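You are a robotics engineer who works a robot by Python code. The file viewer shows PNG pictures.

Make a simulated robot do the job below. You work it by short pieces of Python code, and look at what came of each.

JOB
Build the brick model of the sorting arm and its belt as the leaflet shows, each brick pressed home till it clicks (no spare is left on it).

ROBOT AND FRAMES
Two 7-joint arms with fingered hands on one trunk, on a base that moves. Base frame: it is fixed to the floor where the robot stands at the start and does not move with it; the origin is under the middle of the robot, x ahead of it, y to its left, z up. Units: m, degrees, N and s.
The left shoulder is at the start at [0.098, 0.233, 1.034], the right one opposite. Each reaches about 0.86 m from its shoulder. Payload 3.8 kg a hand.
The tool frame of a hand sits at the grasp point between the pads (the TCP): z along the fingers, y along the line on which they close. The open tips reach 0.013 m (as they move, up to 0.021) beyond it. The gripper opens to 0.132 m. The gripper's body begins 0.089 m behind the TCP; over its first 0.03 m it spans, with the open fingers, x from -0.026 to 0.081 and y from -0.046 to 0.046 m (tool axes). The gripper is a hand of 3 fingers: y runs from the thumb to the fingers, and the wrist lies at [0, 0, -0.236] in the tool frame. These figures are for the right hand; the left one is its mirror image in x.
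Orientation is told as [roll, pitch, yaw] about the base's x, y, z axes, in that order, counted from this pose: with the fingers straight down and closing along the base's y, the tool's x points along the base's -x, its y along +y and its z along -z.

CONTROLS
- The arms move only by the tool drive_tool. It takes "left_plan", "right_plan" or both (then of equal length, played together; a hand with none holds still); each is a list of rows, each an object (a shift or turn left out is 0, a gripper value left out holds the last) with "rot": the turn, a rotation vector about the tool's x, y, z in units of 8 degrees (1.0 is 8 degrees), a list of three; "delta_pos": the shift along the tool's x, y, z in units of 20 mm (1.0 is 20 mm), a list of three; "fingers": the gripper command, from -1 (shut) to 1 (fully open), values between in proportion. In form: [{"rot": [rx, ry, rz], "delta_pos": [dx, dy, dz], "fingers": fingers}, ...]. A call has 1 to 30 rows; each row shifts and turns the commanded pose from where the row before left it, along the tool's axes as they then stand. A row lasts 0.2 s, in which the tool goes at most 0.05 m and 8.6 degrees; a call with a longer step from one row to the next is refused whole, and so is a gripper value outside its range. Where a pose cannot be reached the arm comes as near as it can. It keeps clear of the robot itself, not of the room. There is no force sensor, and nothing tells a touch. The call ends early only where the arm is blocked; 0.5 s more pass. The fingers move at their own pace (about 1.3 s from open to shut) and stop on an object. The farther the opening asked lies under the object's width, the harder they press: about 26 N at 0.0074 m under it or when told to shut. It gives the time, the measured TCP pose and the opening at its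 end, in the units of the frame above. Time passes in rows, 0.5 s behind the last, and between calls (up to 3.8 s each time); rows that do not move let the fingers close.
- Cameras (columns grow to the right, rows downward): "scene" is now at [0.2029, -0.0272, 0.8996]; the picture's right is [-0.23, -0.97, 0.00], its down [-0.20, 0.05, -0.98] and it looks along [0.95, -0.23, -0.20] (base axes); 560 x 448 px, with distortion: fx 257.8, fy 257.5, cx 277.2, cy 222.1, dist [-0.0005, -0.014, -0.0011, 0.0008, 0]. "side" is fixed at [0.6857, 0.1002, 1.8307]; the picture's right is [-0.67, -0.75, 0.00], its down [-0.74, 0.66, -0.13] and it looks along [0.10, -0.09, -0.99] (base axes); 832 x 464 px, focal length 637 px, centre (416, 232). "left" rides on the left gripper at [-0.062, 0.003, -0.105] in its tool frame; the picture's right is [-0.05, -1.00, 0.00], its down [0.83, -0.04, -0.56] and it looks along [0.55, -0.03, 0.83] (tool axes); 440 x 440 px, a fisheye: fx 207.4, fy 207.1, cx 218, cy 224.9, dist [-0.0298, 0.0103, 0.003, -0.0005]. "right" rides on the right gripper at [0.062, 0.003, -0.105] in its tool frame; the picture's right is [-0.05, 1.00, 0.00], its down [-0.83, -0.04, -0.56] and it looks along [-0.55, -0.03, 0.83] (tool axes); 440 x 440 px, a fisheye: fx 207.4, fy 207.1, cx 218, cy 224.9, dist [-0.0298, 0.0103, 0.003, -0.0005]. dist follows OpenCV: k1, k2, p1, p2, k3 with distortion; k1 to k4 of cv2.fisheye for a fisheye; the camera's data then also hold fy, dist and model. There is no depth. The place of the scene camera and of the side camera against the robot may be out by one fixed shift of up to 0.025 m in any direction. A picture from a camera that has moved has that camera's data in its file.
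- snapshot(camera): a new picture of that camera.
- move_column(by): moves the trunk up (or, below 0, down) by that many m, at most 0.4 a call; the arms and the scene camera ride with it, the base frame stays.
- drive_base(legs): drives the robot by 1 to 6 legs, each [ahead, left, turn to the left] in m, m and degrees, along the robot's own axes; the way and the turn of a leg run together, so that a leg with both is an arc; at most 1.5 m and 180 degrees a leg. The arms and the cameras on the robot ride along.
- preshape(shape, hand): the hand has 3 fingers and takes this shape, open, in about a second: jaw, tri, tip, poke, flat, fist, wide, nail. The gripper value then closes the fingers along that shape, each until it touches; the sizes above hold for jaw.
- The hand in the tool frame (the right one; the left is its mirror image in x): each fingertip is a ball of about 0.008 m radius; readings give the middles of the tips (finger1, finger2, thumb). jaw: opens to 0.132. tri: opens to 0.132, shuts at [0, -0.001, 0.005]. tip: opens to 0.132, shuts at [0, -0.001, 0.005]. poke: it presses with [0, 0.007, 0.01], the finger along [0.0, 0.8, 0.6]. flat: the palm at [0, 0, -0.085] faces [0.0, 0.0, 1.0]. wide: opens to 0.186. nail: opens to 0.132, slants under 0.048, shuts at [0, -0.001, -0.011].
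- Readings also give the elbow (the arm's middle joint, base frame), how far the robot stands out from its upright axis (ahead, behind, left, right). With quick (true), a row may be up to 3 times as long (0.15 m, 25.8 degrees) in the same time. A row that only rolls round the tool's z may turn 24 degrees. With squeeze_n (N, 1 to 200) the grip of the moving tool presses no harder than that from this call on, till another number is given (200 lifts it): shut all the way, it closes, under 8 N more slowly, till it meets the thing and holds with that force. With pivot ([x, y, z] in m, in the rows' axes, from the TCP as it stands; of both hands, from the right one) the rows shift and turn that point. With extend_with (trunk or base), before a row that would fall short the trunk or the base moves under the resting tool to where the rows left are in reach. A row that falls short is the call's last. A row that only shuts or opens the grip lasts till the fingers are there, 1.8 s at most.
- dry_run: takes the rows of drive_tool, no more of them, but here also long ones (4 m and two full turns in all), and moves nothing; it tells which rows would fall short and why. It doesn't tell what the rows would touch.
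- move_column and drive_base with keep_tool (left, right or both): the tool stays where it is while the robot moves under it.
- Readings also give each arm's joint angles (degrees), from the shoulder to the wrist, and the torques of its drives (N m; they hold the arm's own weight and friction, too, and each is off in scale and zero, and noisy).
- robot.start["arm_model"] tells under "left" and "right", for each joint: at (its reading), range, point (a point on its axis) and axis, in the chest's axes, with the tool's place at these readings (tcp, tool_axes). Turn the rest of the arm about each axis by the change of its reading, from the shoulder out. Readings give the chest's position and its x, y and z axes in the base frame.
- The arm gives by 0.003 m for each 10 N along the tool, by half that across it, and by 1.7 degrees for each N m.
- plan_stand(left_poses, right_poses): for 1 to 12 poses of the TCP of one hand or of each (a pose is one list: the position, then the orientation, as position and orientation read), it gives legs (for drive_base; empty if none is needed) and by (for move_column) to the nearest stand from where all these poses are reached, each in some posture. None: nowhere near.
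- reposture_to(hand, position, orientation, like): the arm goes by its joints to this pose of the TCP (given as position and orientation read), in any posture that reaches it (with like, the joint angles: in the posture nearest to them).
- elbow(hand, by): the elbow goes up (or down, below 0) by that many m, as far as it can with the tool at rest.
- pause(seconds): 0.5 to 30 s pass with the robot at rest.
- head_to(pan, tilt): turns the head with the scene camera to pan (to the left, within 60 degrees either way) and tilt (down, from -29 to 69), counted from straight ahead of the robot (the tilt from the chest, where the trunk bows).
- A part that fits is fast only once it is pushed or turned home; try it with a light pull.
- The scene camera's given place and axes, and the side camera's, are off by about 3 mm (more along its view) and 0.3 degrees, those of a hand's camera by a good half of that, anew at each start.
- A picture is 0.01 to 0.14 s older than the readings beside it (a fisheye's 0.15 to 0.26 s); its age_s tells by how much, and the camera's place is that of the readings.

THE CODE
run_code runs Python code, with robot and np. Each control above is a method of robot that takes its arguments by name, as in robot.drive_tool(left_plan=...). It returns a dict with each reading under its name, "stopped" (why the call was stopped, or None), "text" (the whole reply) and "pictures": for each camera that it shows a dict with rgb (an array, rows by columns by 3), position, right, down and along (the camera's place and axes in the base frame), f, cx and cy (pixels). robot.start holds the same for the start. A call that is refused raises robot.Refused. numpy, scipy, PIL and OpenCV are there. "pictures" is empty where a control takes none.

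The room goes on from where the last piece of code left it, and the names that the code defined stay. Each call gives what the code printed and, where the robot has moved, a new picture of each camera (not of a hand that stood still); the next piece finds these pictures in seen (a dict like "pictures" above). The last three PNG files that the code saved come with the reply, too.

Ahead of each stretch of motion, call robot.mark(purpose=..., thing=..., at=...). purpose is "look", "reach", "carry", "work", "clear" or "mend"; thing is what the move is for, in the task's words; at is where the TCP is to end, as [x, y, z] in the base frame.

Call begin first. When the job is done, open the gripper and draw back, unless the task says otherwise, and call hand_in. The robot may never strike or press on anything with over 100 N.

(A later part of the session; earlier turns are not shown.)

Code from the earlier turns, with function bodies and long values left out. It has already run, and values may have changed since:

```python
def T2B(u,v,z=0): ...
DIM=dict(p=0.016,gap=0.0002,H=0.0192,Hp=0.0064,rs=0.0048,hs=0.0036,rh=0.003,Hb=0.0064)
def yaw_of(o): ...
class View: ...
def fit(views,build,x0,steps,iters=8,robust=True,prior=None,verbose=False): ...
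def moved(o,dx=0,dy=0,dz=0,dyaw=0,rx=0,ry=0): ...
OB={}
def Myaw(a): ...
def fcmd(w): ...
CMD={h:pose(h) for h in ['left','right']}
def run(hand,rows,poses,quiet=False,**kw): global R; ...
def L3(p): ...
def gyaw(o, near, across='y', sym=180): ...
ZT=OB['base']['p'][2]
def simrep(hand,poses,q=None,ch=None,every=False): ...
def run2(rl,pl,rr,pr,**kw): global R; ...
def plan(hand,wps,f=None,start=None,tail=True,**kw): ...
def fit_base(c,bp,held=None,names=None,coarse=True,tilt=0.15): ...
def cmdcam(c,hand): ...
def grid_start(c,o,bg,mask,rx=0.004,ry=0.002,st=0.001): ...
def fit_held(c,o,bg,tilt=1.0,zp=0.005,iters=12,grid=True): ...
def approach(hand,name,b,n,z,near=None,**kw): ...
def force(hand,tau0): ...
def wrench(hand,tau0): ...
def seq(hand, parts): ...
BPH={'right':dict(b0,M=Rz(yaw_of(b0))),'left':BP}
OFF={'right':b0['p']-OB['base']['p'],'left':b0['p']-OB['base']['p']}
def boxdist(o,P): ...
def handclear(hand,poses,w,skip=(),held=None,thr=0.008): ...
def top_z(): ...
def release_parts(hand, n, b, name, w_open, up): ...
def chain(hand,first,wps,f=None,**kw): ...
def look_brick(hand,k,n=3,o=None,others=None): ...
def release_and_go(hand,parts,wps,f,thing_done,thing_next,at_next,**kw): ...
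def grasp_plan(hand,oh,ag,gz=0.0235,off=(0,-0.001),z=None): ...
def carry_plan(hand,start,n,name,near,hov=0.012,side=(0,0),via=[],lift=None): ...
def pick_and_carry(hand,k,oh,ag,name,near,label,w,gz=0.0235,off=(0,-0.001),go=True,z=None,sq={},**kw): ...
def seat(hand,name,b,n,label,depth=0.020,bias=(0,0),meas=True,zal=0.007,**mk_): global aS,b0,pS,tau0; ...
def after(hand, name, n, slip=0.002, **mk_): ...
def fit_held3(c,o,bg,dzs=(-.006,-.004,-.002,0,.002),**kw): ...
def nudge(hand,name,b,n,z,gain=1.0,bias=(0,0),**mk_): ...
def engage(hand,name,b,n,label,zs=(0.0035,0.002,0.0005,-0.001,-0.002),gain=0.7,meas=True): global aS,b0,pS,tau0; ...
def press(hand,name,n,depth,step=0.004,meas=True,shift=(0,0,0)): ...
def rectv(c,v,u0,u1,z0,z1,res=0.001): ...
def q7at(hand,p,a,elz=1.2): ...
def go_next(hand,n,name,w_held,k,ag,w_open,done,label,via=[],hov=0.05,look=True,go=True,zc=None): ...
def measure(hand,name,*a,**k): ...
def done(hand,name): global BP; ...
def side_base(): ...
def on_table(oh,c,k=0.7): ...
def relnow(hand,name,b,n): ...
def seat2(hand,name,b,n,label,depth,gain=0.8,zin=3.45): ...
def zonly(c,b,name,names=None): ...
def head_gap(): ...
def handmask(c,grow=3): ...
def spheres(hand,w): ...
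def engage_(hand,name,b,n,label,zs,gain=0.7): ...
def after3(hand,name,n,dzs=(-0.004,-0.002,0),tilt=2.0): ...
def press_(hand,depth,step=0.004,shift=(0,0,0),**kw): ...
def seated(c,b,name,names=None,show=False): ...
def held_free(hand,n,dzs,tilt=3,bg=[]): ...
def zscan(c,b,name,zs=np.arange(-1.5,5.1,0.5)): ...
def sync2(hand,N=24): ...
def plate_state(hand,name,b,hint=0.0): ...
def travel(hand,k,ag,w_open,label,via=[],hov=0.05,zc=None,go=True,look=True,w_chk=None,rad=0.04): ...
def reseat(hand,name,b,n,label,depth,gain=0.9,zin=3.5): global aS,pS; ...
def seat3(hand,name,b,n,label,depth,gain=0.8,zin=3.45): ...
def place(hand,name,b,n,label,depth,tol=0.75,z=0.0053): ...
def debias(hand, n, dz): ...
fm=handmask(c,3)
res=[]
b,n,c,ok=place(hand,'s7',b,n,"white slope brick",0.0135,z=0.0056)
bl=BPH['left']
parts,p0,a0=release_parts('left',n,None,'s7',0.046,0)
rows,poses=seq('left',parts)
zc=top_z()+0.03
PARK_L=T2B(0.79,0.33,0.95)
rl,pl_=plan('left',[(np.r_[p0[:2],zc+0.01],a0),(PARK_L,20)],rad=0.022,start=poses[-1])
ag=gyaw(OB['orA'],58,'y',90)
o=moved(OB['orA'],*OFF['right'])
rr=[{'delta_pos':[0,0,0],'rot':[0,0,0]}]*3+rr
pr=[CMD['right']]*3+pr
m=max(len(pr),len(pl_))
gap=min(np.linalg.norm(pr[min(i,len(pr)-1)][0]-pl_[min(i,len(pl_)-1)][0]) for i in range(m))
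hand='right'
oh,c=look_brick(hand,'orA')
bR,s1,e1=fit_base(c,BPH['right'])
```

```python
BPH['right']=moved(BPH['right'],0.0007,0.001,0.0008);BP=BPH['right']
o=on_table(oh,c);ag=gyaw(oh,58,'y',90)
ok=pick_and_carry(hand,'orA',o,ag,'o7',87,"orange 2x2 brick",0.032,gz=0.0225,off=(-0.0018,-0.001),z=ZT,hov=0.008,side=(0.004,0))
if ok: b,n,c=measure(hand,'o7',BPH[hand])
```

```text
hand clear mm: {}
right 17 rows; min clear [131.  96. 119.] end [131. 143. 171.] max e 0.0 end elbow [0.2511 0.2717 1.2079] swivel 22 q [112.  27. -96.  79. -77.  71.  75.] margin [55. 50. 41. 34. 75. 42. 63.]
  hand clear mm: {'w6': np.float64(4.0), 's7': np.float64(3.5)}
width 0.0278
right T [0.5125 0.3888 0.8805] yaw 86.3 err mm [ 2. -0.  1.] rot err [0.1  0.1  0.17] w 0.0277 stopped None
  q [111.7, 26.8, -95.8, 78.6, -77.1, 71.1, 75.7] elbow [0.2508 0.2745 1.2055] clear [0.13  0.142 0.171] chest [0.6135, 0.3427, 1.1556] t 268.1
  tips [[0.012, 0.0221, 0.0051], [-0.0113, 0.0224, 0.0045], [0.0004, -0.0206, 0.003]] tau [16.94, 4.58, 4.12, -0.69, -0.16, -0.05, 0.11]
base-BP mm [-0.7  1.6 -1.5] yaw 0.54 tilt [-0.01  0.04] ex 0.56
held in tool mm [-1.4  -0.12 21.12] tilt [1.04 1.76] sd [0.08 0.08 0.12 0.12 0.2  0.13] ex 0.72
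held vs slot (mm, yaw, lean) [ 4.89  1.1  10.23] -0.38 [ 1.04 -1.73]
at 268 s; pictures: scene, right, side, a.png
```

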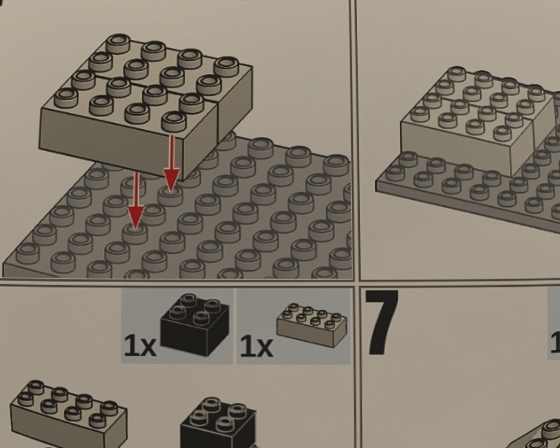

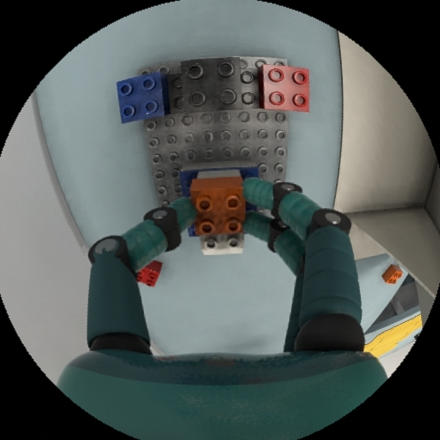

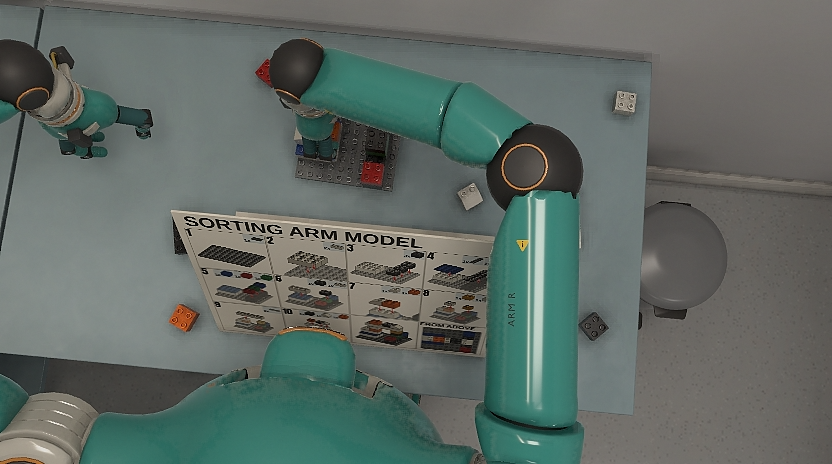

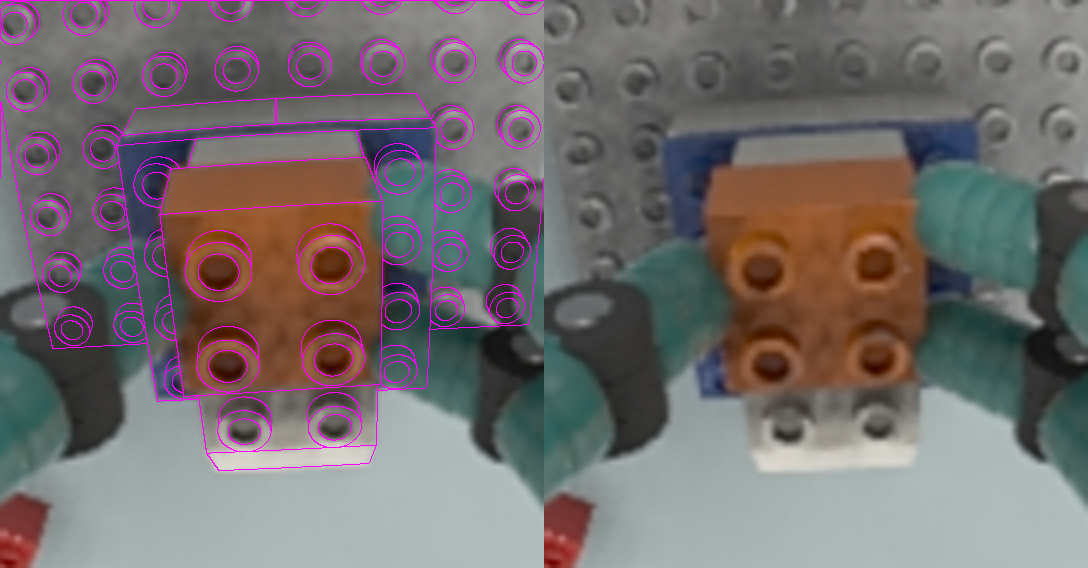

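```python
def place(hand,name,b,n,label,depth,tol=0.75,z=0.0056,bias=(0,0),zin=3.5):
    b,n,c=nudge(hand,name,b,n,z,bias=bias,show=False);r_=relnow(hand,name,b,n)
    if np.abs(r_[0][:2]).max()>tol or abs(r_[1])>1.0 or not 2.5<r_[0][2]<7.2: print('HOLD');return b,n,c,False
    b,n,c,ok=seat3(hand,name,b,n,label,depth,zin=zin);print('ok',ok,zscan(c,b,name));return b,n,c,ok
print('s7',zscan(c,b,'s7'))
b,n,c,ok=place(hand,'o7',b,n,"orange 2x2 brick",0.0135,bias=(0.0003,0))
```

```text
s7 (0.27, 0.6)
step [-4.58 -1.09 -4.63] 4 rows
base-BP mm [-0.3  2.4 -0.7] yaw 0.41 tilt [0.07 0.05] ex 0.57
held in tool mm [-1.03 -0.17 20.65] tilt [0.77 1.95] sd [0.09 0.08 0.12 0.12 0.2  0.17] ex 0.75
held vs slot (mm, yaw, lean) [1.56 0.24 5.25] 0.1 [ 0.85 -1.96]
HOLD
at 269 s; pictures: scene, right, side
```

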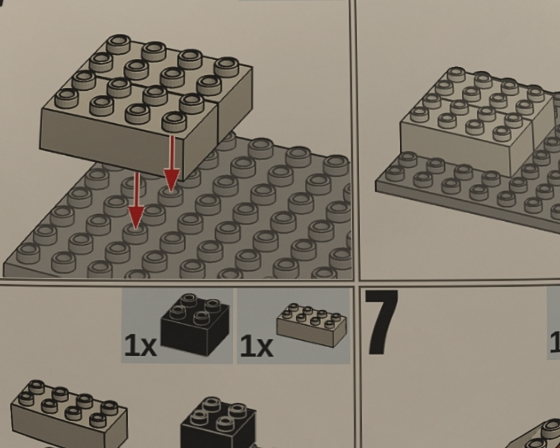

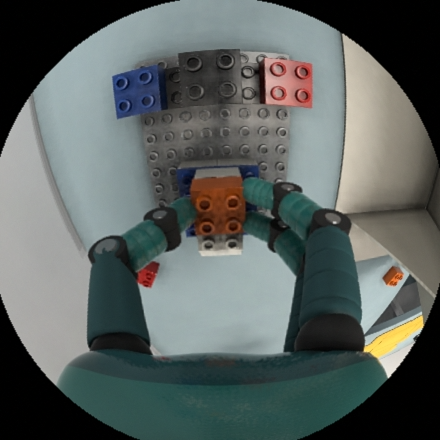

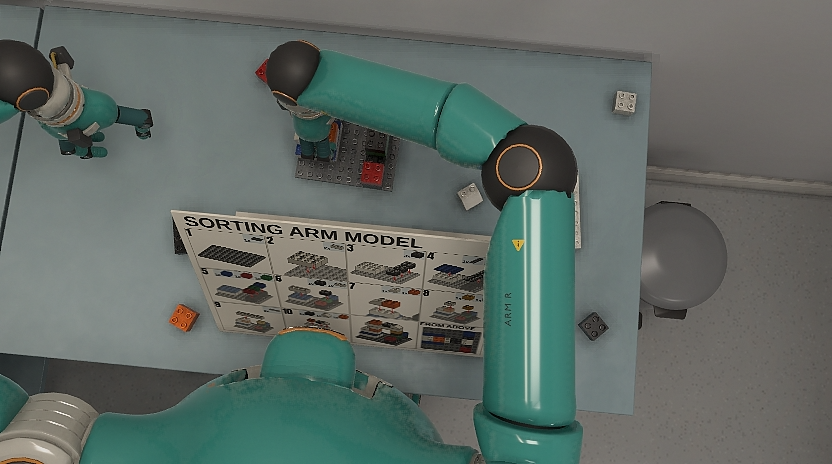

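```python
b,n,c,ok=place(hand,'o7',b,n,"orange 2x2 brick",0.0135,bias=(0.0001,0),z=0.005)
```

```text
step [-1.45 -0.25 -0.25] 3 rows
base-BP mm [-0.3  2.5  0.3] yaw 0.37 tilt [0.04 0.1 ] ex 0.57
held in tool mm [-1.1  -0.08 20.66] tilt [0.81 1.67] sd [0.1  0.09 0.12 0.12 0.2  0.17] ex 0.73
held vs slot (mm, yaw, lean) [0.11 0.05 4.04] 0.11 [ 0.9  -1.62]
4 rows F(tool) [ 1.4  2.8 -8.2] M [ 0.45 -0.1   0.07] read-cmd [ 0.1 -0.3  3.3]
base-BP mm [-0.4  2.4 -3.5] yaw 0.44 tilt [0.11 0.1 ] ex 0.57
held in tool mm [-1.27 -0.1  20.91] tilt [0.29 1.24] sd [0.1  0.08 0.12 0.12 0.2  0.17] ex 0.75
held vs slot (mm, yaw, lean) [-0.2   0.05  3.05] -0.05 [ 0.43 -1.24]
arm gave mm [-0.1 -0.  -3.8]
5 rows F(tool) [  3.2   2.4 -23.3] M [0.32 0.   0.09] read-cmd [ 0.7 -0.2 12.4] w 0.0287
base-BP mm [ -0.7   2.5 -12.1] yaw 0.42 tilt [0.24 0.15] ex 0.59
held in tool mm [-1.08  0.04 19.47] tilt [0.77 0.33] sd [0.06 0.06 0.09 0.11 0.19 0.14] ex 0.75
held vs slot (mm, yaw, lean) [-0.14  0.12  0.19] -0.1 [ 1.05 -0.37]
arm gave mm [ -0.5   0.  -12.4]
ok True (-0.22, 0.74)
at 272 s; pictures: scene, right, side, a.png
```

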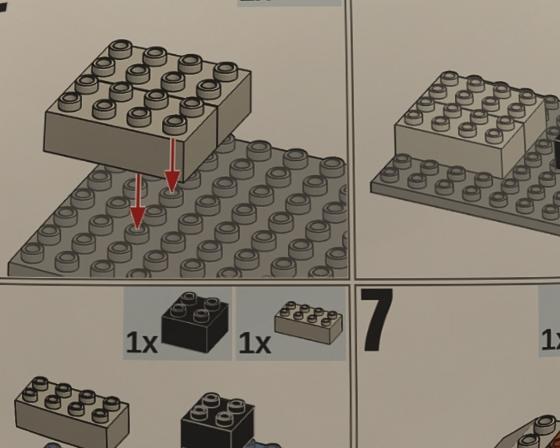

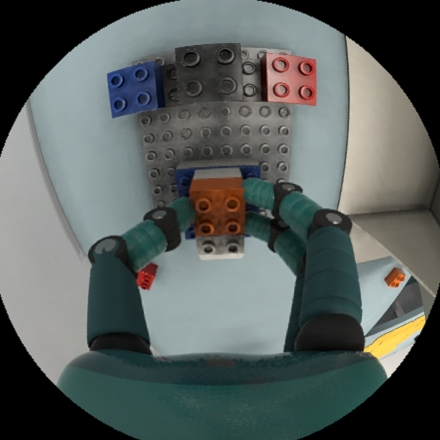

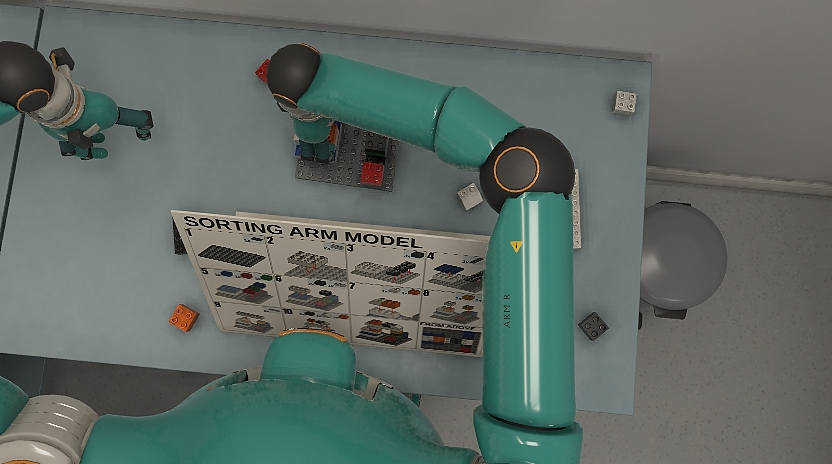

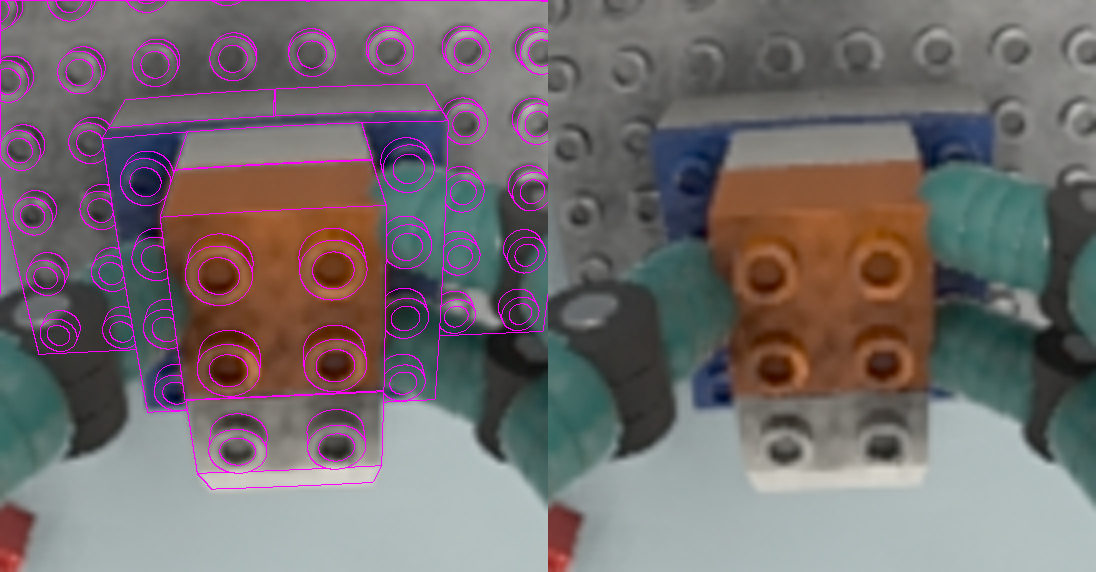

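```python
done(hand,'o7');ag=gyaw(OB['yel'],68,'y',90);print(ag)
oh,c=go_next(hand,n,'o7',0.032,'yel',ag,0.046,"orange 2x2 brick","yellow 2x2 brick")
```

```text
68.26205408891403
right 18 rows; min clear [122. 132. 170.] end [218. 159. 184.] max e 0.0 end elbow [0.0252 0.1877 1.2145] swivel 26 q [ 102.   69. -103.   97.  -81.   63.   68.] margin [57. 48. 44. 45. 83. 42. 95.]
  hand clear mm: {'s7': np.float64(7.7), 'o7': np.float64(6.7)}
right T [0.1976 0.3949 0.8476] yaw 68.3 err mm [ 0.2  0.7 -0.9] rot err [ 0.1  -0.1  -0.04] w 0.0471 stopped None
  q [102.5, 69.2, -103.7, 97.5, -81.4, 62.5, 68.0] elbow [0.0224 0.1908 1.2152] clear [0.218 0.159 0.183] chest [0.6138, 0.3426, 1.155] t 277.0
  tips [[0.012, 0.0305, 0.0056], [-0.0118, 0.0312, 0.0045], [-0.0001, -0.0326, 0.0035]] tau [14.09, 4.56, 4.33, -0.05, -0.19, 0.14, 0.11]
yel seen-expected mm [-0.1 -0.3  1.7] dyaw -0.07 ex [0.67] z 0.8002
at 277 s; pictures: scene, right, side, a.png
```

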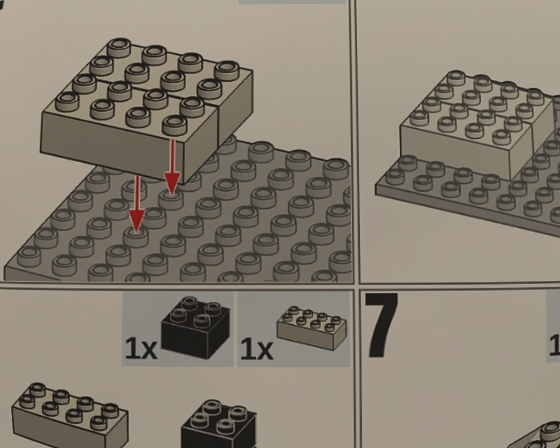

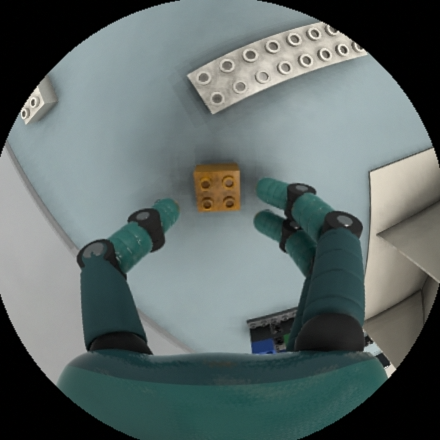

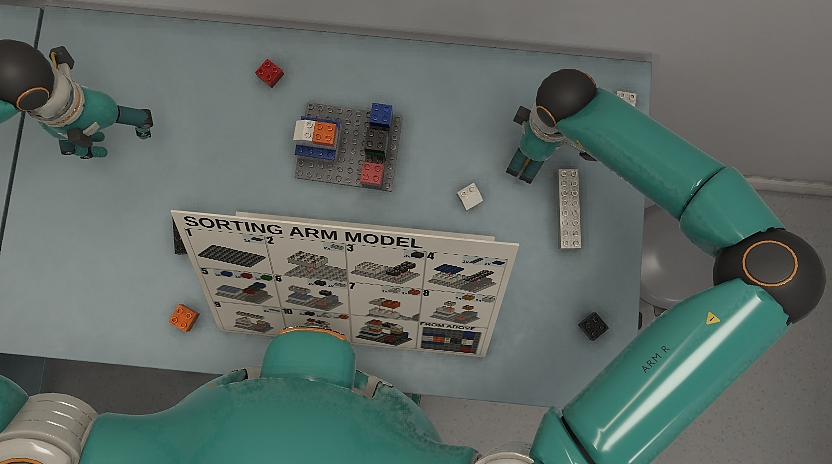

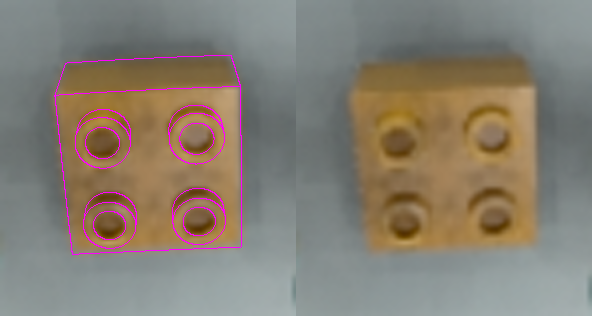

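```python
o=on_table(oh,c);ag=gyaw(oh,68,'y',90)
ok=pick_and_carry(hand,'yel',o,ag,'y8',87,"yellow 2x2 brick",0.032,gz=0.022,off=(0,-0.0006),z=ZT,hov=0.0075)
if ok: b,n,c=measure(hand,'y8',BPH[hand])
```

```text
hand clear mm: {}
right 19 rows; min clear [155. 153. 165.] end [155. 154. 165.] max e 0.0 end elbow [0.181  0.2634 1.2304] swivel 23 q [113.  40. -97.  91. -77.  70.  74.] margin [55. 63. 42. 43. 81. 43. 98.]
  hand clear mm: {'k6': np.float64(3.5)}
width 0.0289
right T [0.4384 0.3816 0.8978] yaw 86.7 err mm [ 0.  -0.  -0.2] rot err [ 0.   -0.3   0.15] w 0.0282 stopped None
  q [112.6, 40.4, -96.7, 91.9, -77.7, 70.1, 75.0] elbow [0.1775 0.2661 1.2292] clear [0.153 0.153 0.165] chest [0.6144, 0.3415, 1.1532] t 282.4
  tips [[0.0123, 0.0208, 0.0048], [-0.0118, 0.0202, 0.0047], [0.0003, -0.022, 0.0029]] tau [15.62, 4.02, 4.31, -0.85, -0.17, 0.01, 0.16]
base-BP mm [ 0.6 -0.3 -0.6] yaw 0.32 tilt [0.12 0.21] ex 0.74
held in tool mm [ 0.4  -1.1  19.31] tilt [-0.3   1.53] sd [0.06 0.05 0.08 0.1  0.15 0.1 ] ex 0.78
held vs slot (mm, yaw, lean) [ 0.99 -0.29  9.93] -1.54 [-0.08 -1.44]
at 282 s; pictures: scene, right, side, a.png
```

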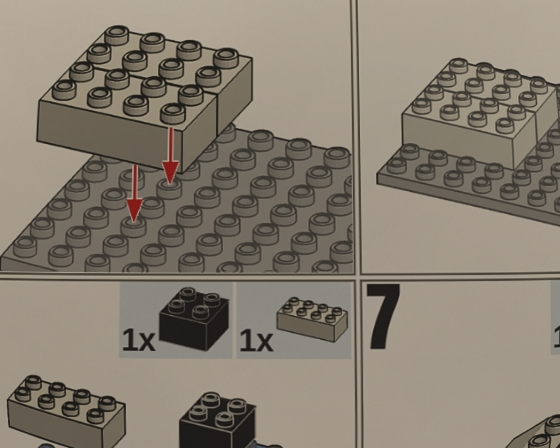

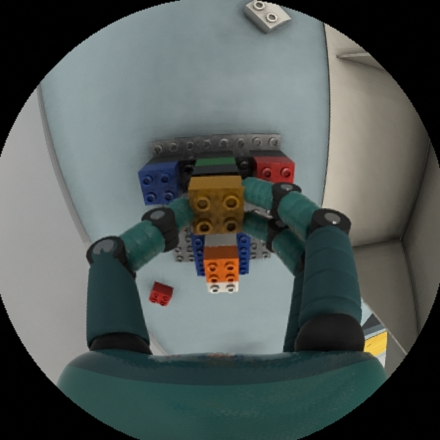

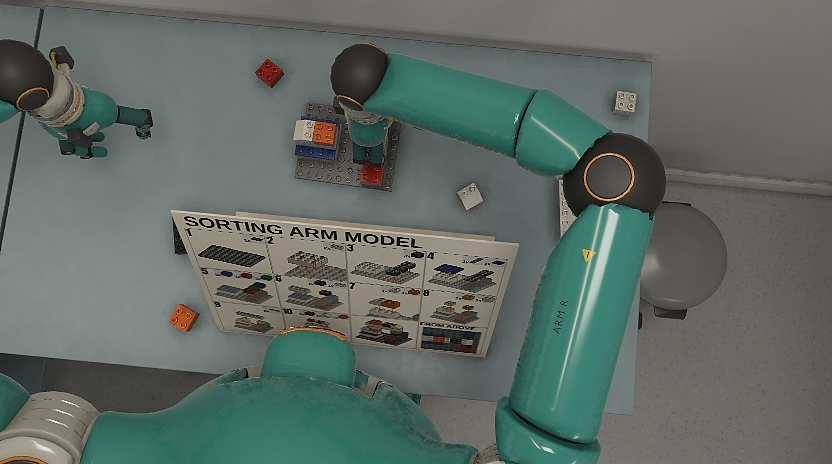

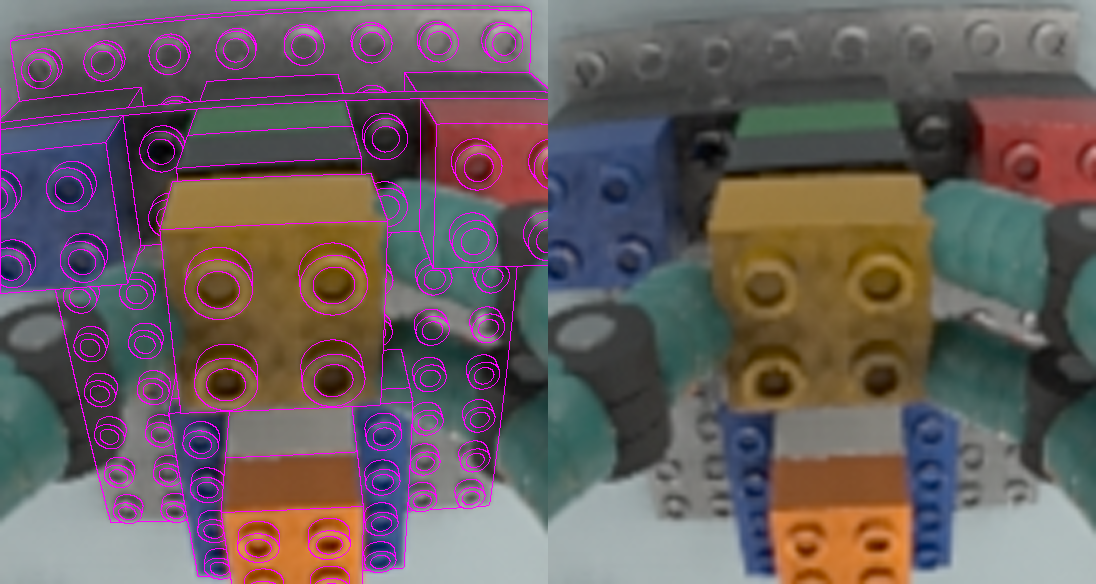

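```python
print('o7',zscan(c,b,'o7'),'k6',zscan(c,b,'k6'))
b,n,c,ok=place(hand,'y8',b,n,"yellow 2x2 brick",0.0135)
```

```text
o7 (-0.01, 0.9) k6 (-0.06, 0.23)
step [-0.94  0.29 -4.33] 4 rows
base-BP mm [0.7 0.5 0.1] yaw 0.16 tilt [-0.24  0.02] ex 0.7
held in tool mm [ 0.41 -1.33 19.19] tilt [-0.12  1.74] sd [0.05 0.05 0.09 0.1  0.14 0.1 ] ex 0.79
held vs slot (mm, yaw, lean) [0.07 1.01 5.27] -0.23 [-0.25 -1.58]
HOLD
at 284 s; pictures: scene, right, side
```

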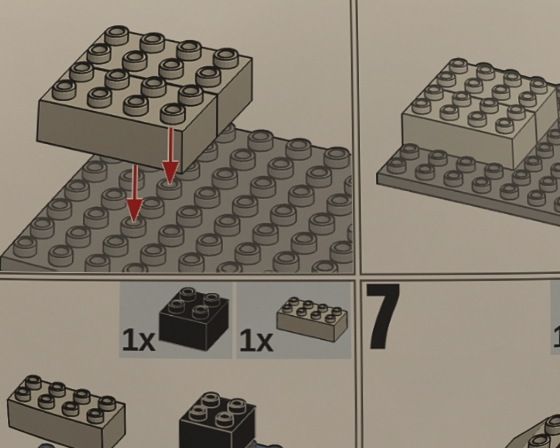

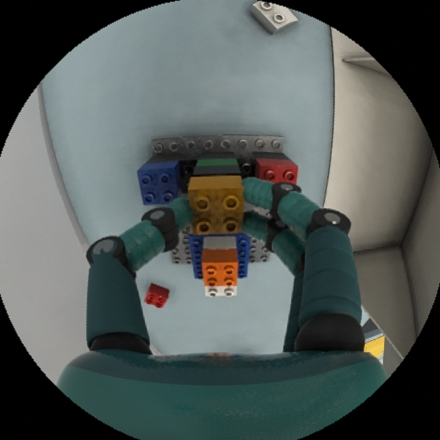

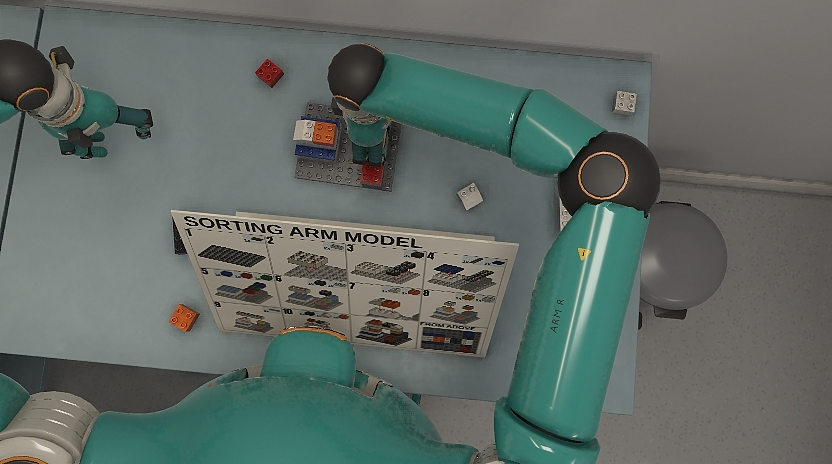

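```python
b,n,c,ok=seat3(hand,'y8',b,n,"yellow 2x2 brick",0.0135,gain=0.9);print(ok,zscan(c,b,'y8'))
```

```text
5 rows F(tool) [-0.2 -1.6 -7.2] M [-0.16 -0.05  0.07] read-cmd [1.7 1.4 4.5]
base-BP mm [ 0.4  0.5 -3.8] yaw 0.32 tilt [-0.03 -0.02] ex 0.71
held in tool mm [ 0.22 -1.36 19.12] tilt [-0.02  1.42] sd [0.06 0.06 0.08 0.1  0.15 0.1 ] ex 0.78
held vs slot (mm, yaw, lean) [-0.19  0.05  3.35] 0.17 [-0.01 -1.41]
arm gave mm [-0.3  0.1 -3.9]
5 rows F(tool) [  4.4   1.5 -25.8] M [-0.09 -0.29  0.01] read-cmd [ 1.7  0.9 11.9] w 0.0304
base-BP mm [ -0.1   0.6 -12.2] yaw 0.34 tilt [ 0.16 -0.07] ex 0.71
held in tool mm [ 0.44 -1.3  18.31] tilt [-0.57 -0.03] sd [0.06 0.05 0.09 0.09 0.14 0.13] ex 0.75
held vs slot (mm, yaw, lean) [-0.24  0.16 -0.44] -0.07 [-0.5  -0.14]
arm gave mm [ -0.9   0.1 -12.4]
True (0.3, 0.73)
at 286 s; pictures: scene, right, side, a.png
```

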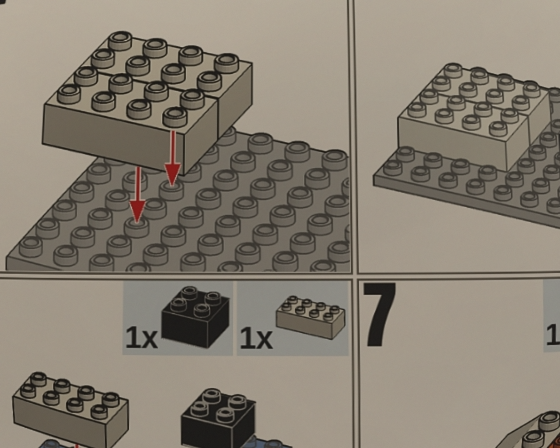

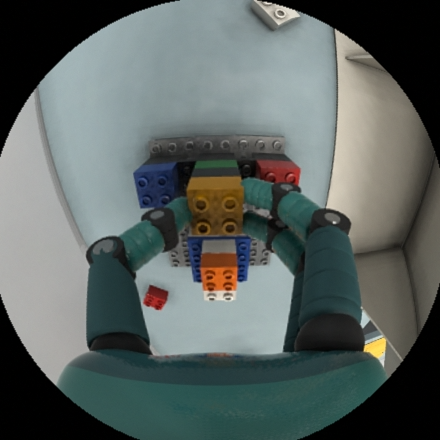

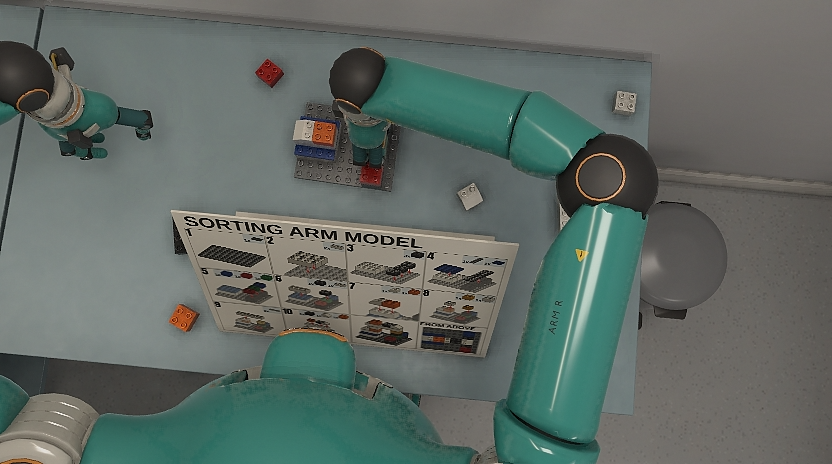

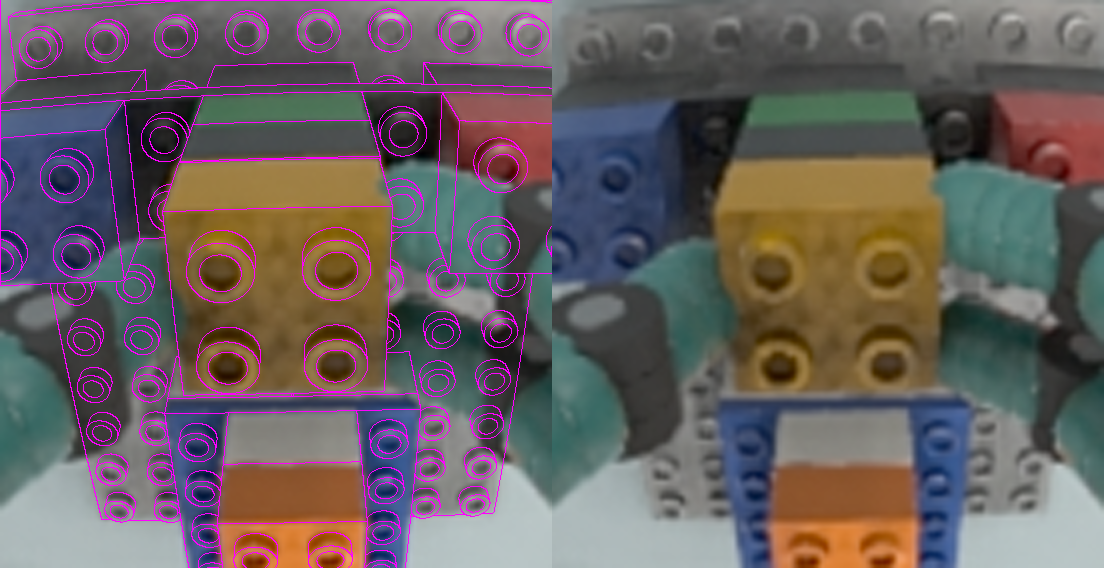

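```python
done(hand,'y8');ag=gyaw(OB['w22'],86,'y',90);print(ag)
oh,c=go_next(hand,n,'y8',0.032,'w22',ag,0.046,"yellow 2x2 brick","white 2x2 brick")
```

```text
85.81924128796717
right 20 rows; min clear [147. 145. 165.] end [186. 215. 344.] max e 0.0 end elbow [0.0459 0.2115 1.1675] swivel 26 q [ 94.  61. -97.  50. -69.  72.   9.] margin [56. 62. 49. 48. 86. 38. 99.]
  hand clear mm: {'y8': np.float64(5.5), 'wall': np.float64(16.0)}
right T [0.0429 0.499  0.8485] yaw 85.9 err mm [ 0.2 -0.2 -0. ] rot err [ 0.2  -0.   -0.08] w 0.0454 stopped None
  q [92.6, 61.7, -95.1, 50.2, -70.7, 71.9, 9.4] elbow [0.0455 0.212  1.1672] clear [0.187 0.215 0.343] chest [0.6128, 0.3424, 1.1554] t 291.0
  tips [[0.0118, 0.031, 0.006], [-0.0119, 0.0312, 0.0053], [0.0, -0.032, 0.0034]] tau [16.34, 6.71, 2.73, -1.09, -0.25, -0.05, 0.18]
w22 seen-expected mm [ 0.3  0.8 -1.2] dyaw -0.44 ex [0.76] z 0.7973
at 291 s; pictures: scene, right, side, a.png
```

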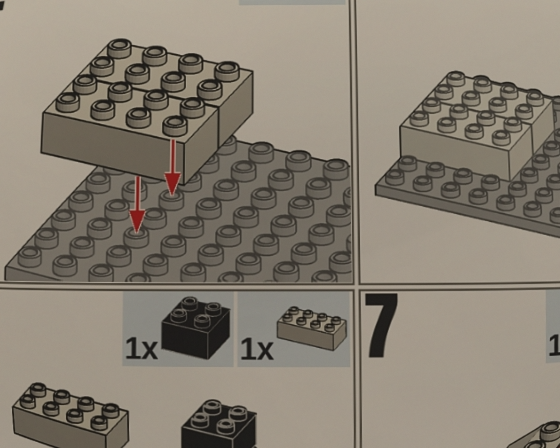

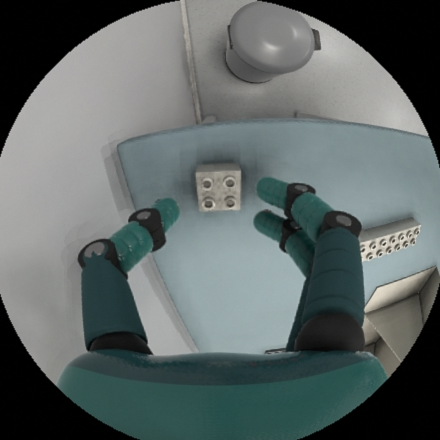

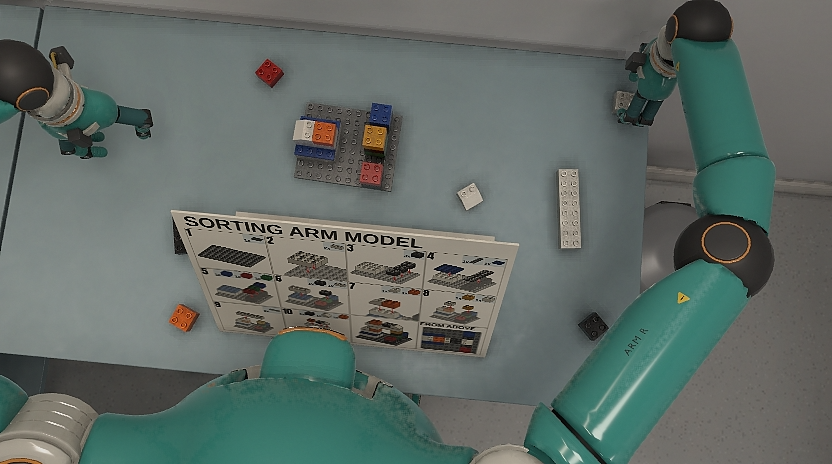

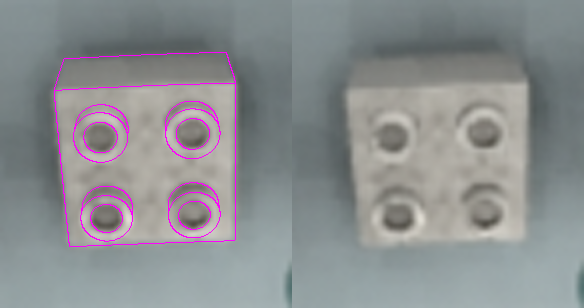

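```python
o=on_table(oh,c);ag=gyaw(oh,86,'y',90)
ok=pick_and_carry(hand,'w22',o,ag,'w8',87,"white 2x2 brick",0.032,gz=0.0212,off=(0,-0.0008),z=ZT,hov=0.0075)
if ok: b,n,c=measure(hand,'w8',BPH[hand])
```

```text
hand clear mm: {'wall': np.float64(15.8)}
right 26 rows; min clear [137. 150. 169.] end [137. 150. 169.] max e 0.0 end elbow [0.2556 0.2704 1.2153] swivel 22 q [113.  26. -95.  78. -76.  73.  75.] margin [54. 49. 51. 46. 88. 35. 97.]
  hand clear mm: {'s7': np.float64(3.5), 'o7': np.float64(3.5), 'wall': np.float64(22.6)}
width 0.0282
right T [0.5205 0.3859 0.8964] yaw 86.9 err mm [ 1.1  0.9 -0.9] rot err [0.2  0.   0.11] w 0.0282 stopped None
  q [114.4, 26.5, -95.7, 78.6, -75.0, 72.0, 75.6] elbow [0.2571 0.2713 1.2189] clear [0.138 0.152 0.169] chest [0.6152, 0.3414, 1.1532] t 298.1
  tips [[0.0116, 0.0211, 0.0047], [-0.0121, 0.0221, 0.0046], [-0.0001, -0.0206, 0.003]] tau [16.58, 5.04, 4.38, -1.57, -0.18, 0.09, 0.14]
base-BP mm [-0.1 -0.4 -0.2] yaw 0.02 tilt [0.14 0.09] ex 0.62
held in tool mm [-1.71 -0.44 19.5 ] tilt [-0.28  1.83] sd [0.07 0.06 0.09 0.09 0.16 0.1 ] ex 0.73
held vs slot (mm, yaw, lean) [-1.81 -0.62  8.8 ] 0.97 [-0.12 -1.85]
at 298 s; pictures: scene, right, side, a.png
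```

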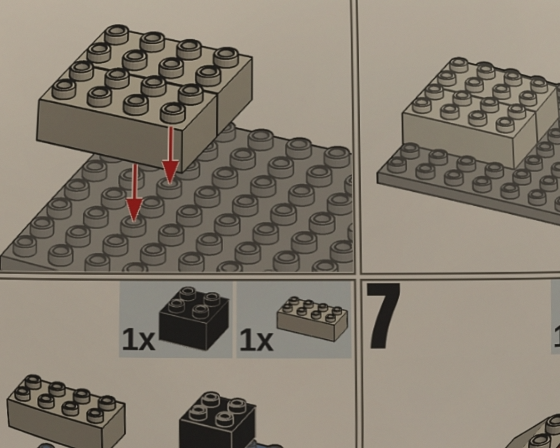

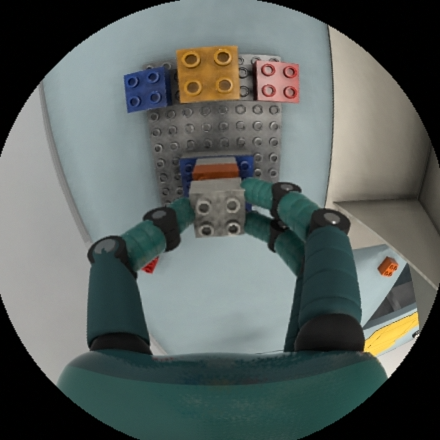

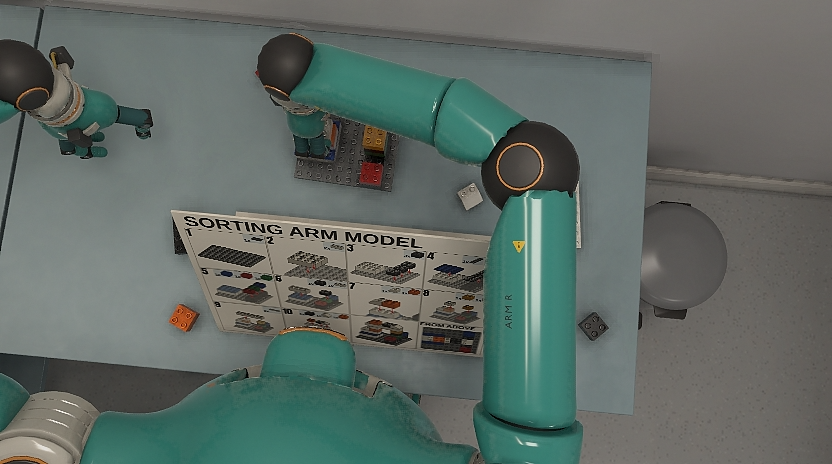

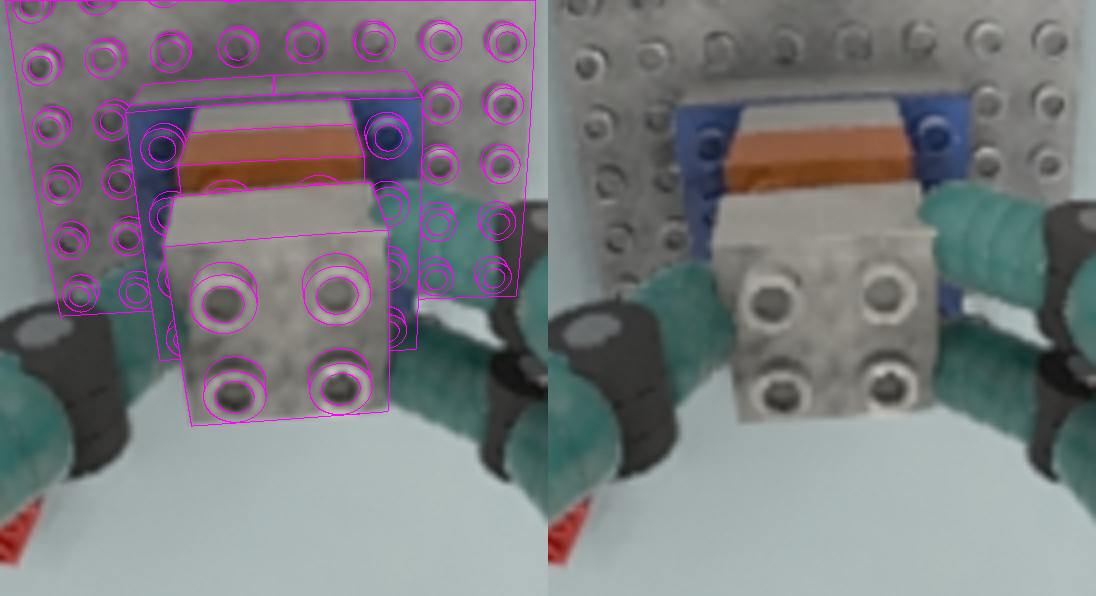

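```python
print('y8',zscan(c,b,'y8'))
b,n,c,ok=place(hand,'w8',b,n,"white 2x2 brick",0.0135,tol=1.1)
```

```text
y8 (0.01, 0.74)
step [ 1.82  0.59 -3.2 ] 3 rows
base-BP mm [-0.5  0.2 -0.4] yaw -0.48 tilt [0.15 0.04] ex 0.63
held in tool mm [-1.54 -0.39 19.26] tilt [-0.31  1.62] sd [0.07 0.06 0.09 0.09 0.15 0.1 ] ex 0.76
held vs slot (mm, yaw, lean) [0.18 0.29 6.02] 0.55 [-0.19 -1.69]
6 rows F(tool) [  2.5   2.2 -10.7] M [ 0.01 -0.08 -0.02] read-cmd [-0.  -0.2  4.9]
base-BP mm [-0.1 -0.2 -3.9] yaw -0.32 tilt [0.2  0.08] ex 0.64
held in tool mm [-1.46 -0.57 18.96] tilt [-0.32  0.79] sd [0.07 0.06 0.09 0.1  0.17 0.11] ex 0.74
held vs slot (mm, yaw, lean) [ 0.31 -0.23  3.33] 0.12 [-0.13 -0.85]
arm gave mm [ 0.4 -0.4 -3.5]
5 rows F(tool) [  7.1   4.4 -29.2] M [ 0.41 -0.55  0.04] read-cmd [ 1.4  0.1 11.8] w 0.0288
base-BP mm [ -0.4  -0.1 -12.6] yaw -0.28 tilt [0.36 0.06] ex 0.63
held in tool mm [-1.66 -0.68 17.78] tilt [0.54 0.13] sd [0.09 0.08 0.11 0.12 0.19 0.16] ex 0.68
held vs slot (mm, yaw, lean) [0.03 0.04 0.24] -0.36 [ 0.85 -0.33]
arm gave mm [  0.1  -0.3 -12.2]
ok True (-0.36, 0.66)
at 301 s; pictures: scene, right, side, a.png
```

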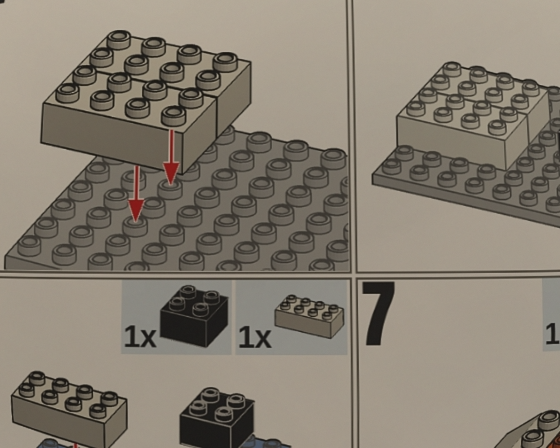

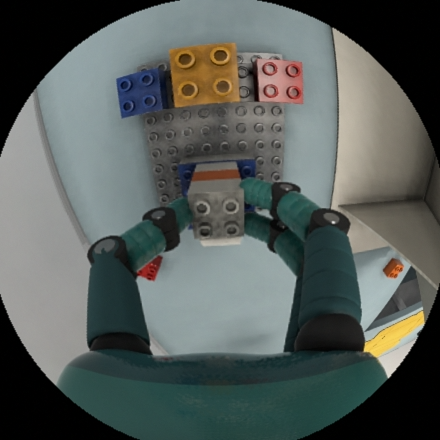

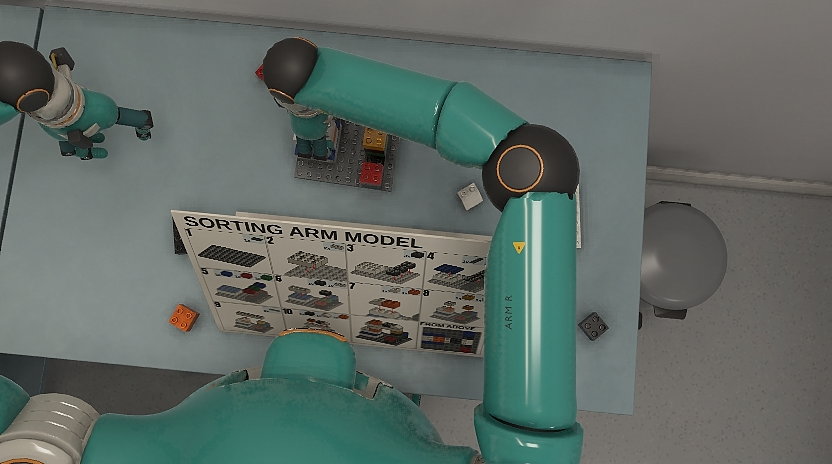

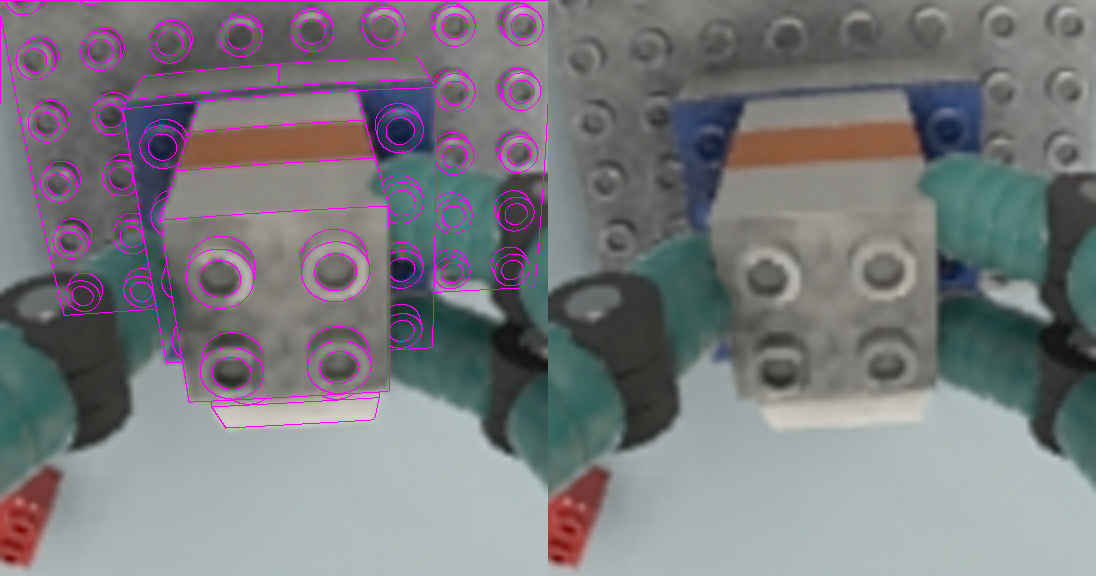

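```python
done(hand,'w8');ag=gyaw(OB['w28'],6,'y',180);print(ag)
OB['w28g']=moved(OB['w28'],*(Myaw(ag)@[0.008,0,0]))
parts,p0,a0=release_parts(hand,n,None,'w8',0.046,0);o=moved(OB['w28g'],*OFF[hand]);zc=top_z()+0.03;pe=o['p']+[0,0,0.05]
wps=[(np.r_[p0[:2],zc],a0),(T2B(0.3,0.36,zc),45),(np.r_[pe[:2],pe[2]+0.04],ag),(pe,ag)]
rows,poses,pm=chain(hand,parts,wps,f=fcmd(0.046),rad=0.022);q,cl_=simrep(hand,poses);c1=handclear(hand,pm,0.046)
if cl_[:2].min()>0.078 and min(c1.values())>0.001:
    release_and_go(hand,parts,wps,fcmd(0.046),"white 2x2 brick","white 2x8 brick",o['p']+[0,0,0.022],rad=0.022);oh,c=look_brick(hand,'w28')
```

```text
5.599491341361642
right 20 rows; min clear [131. 138. 119.] end [264. 147. 146.] max e 0.0 end elbow [-0.0366  0.1062  1.2418] swivel 30 q [ 107.   88. -114.  115.  -87.   58.  130.] margin [54. 49. 33. 27. 77. 41. 42.]
  hand clear mm: {'w8': np.float64(6.4)}
right T [0.1232 0.304  0.847 ] yaw 5.4 err mm [-0.2  1.2 -1.5] rot err [0.3 0.  0.2] w 0.047 stopped None
  q [105.0, 87.0, -113.6, 115.0, -87.3, 57.1, 130.2] elbow [-0.0358  0.1084  1.2429] clear [0.266 0.146 0.145] chest [0.6116, 0.3435, 1.1587] t 306.5
  tips [[0.0126, 0.0316, 0.0055], [-0.0116, 0.031, 0.0056], [-0.0002, -0.0312, 0.0045]] tau [9.58, 2.18, 3.71, -0.84, -0.19, -0.02, 0.02]
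w28 seen-expected mm [ 0.2 -0.4  1.4] dyaw 0.03 ex [0.72] z 0.7999
at 307 s; pictures: scene, right, side, a.png
```

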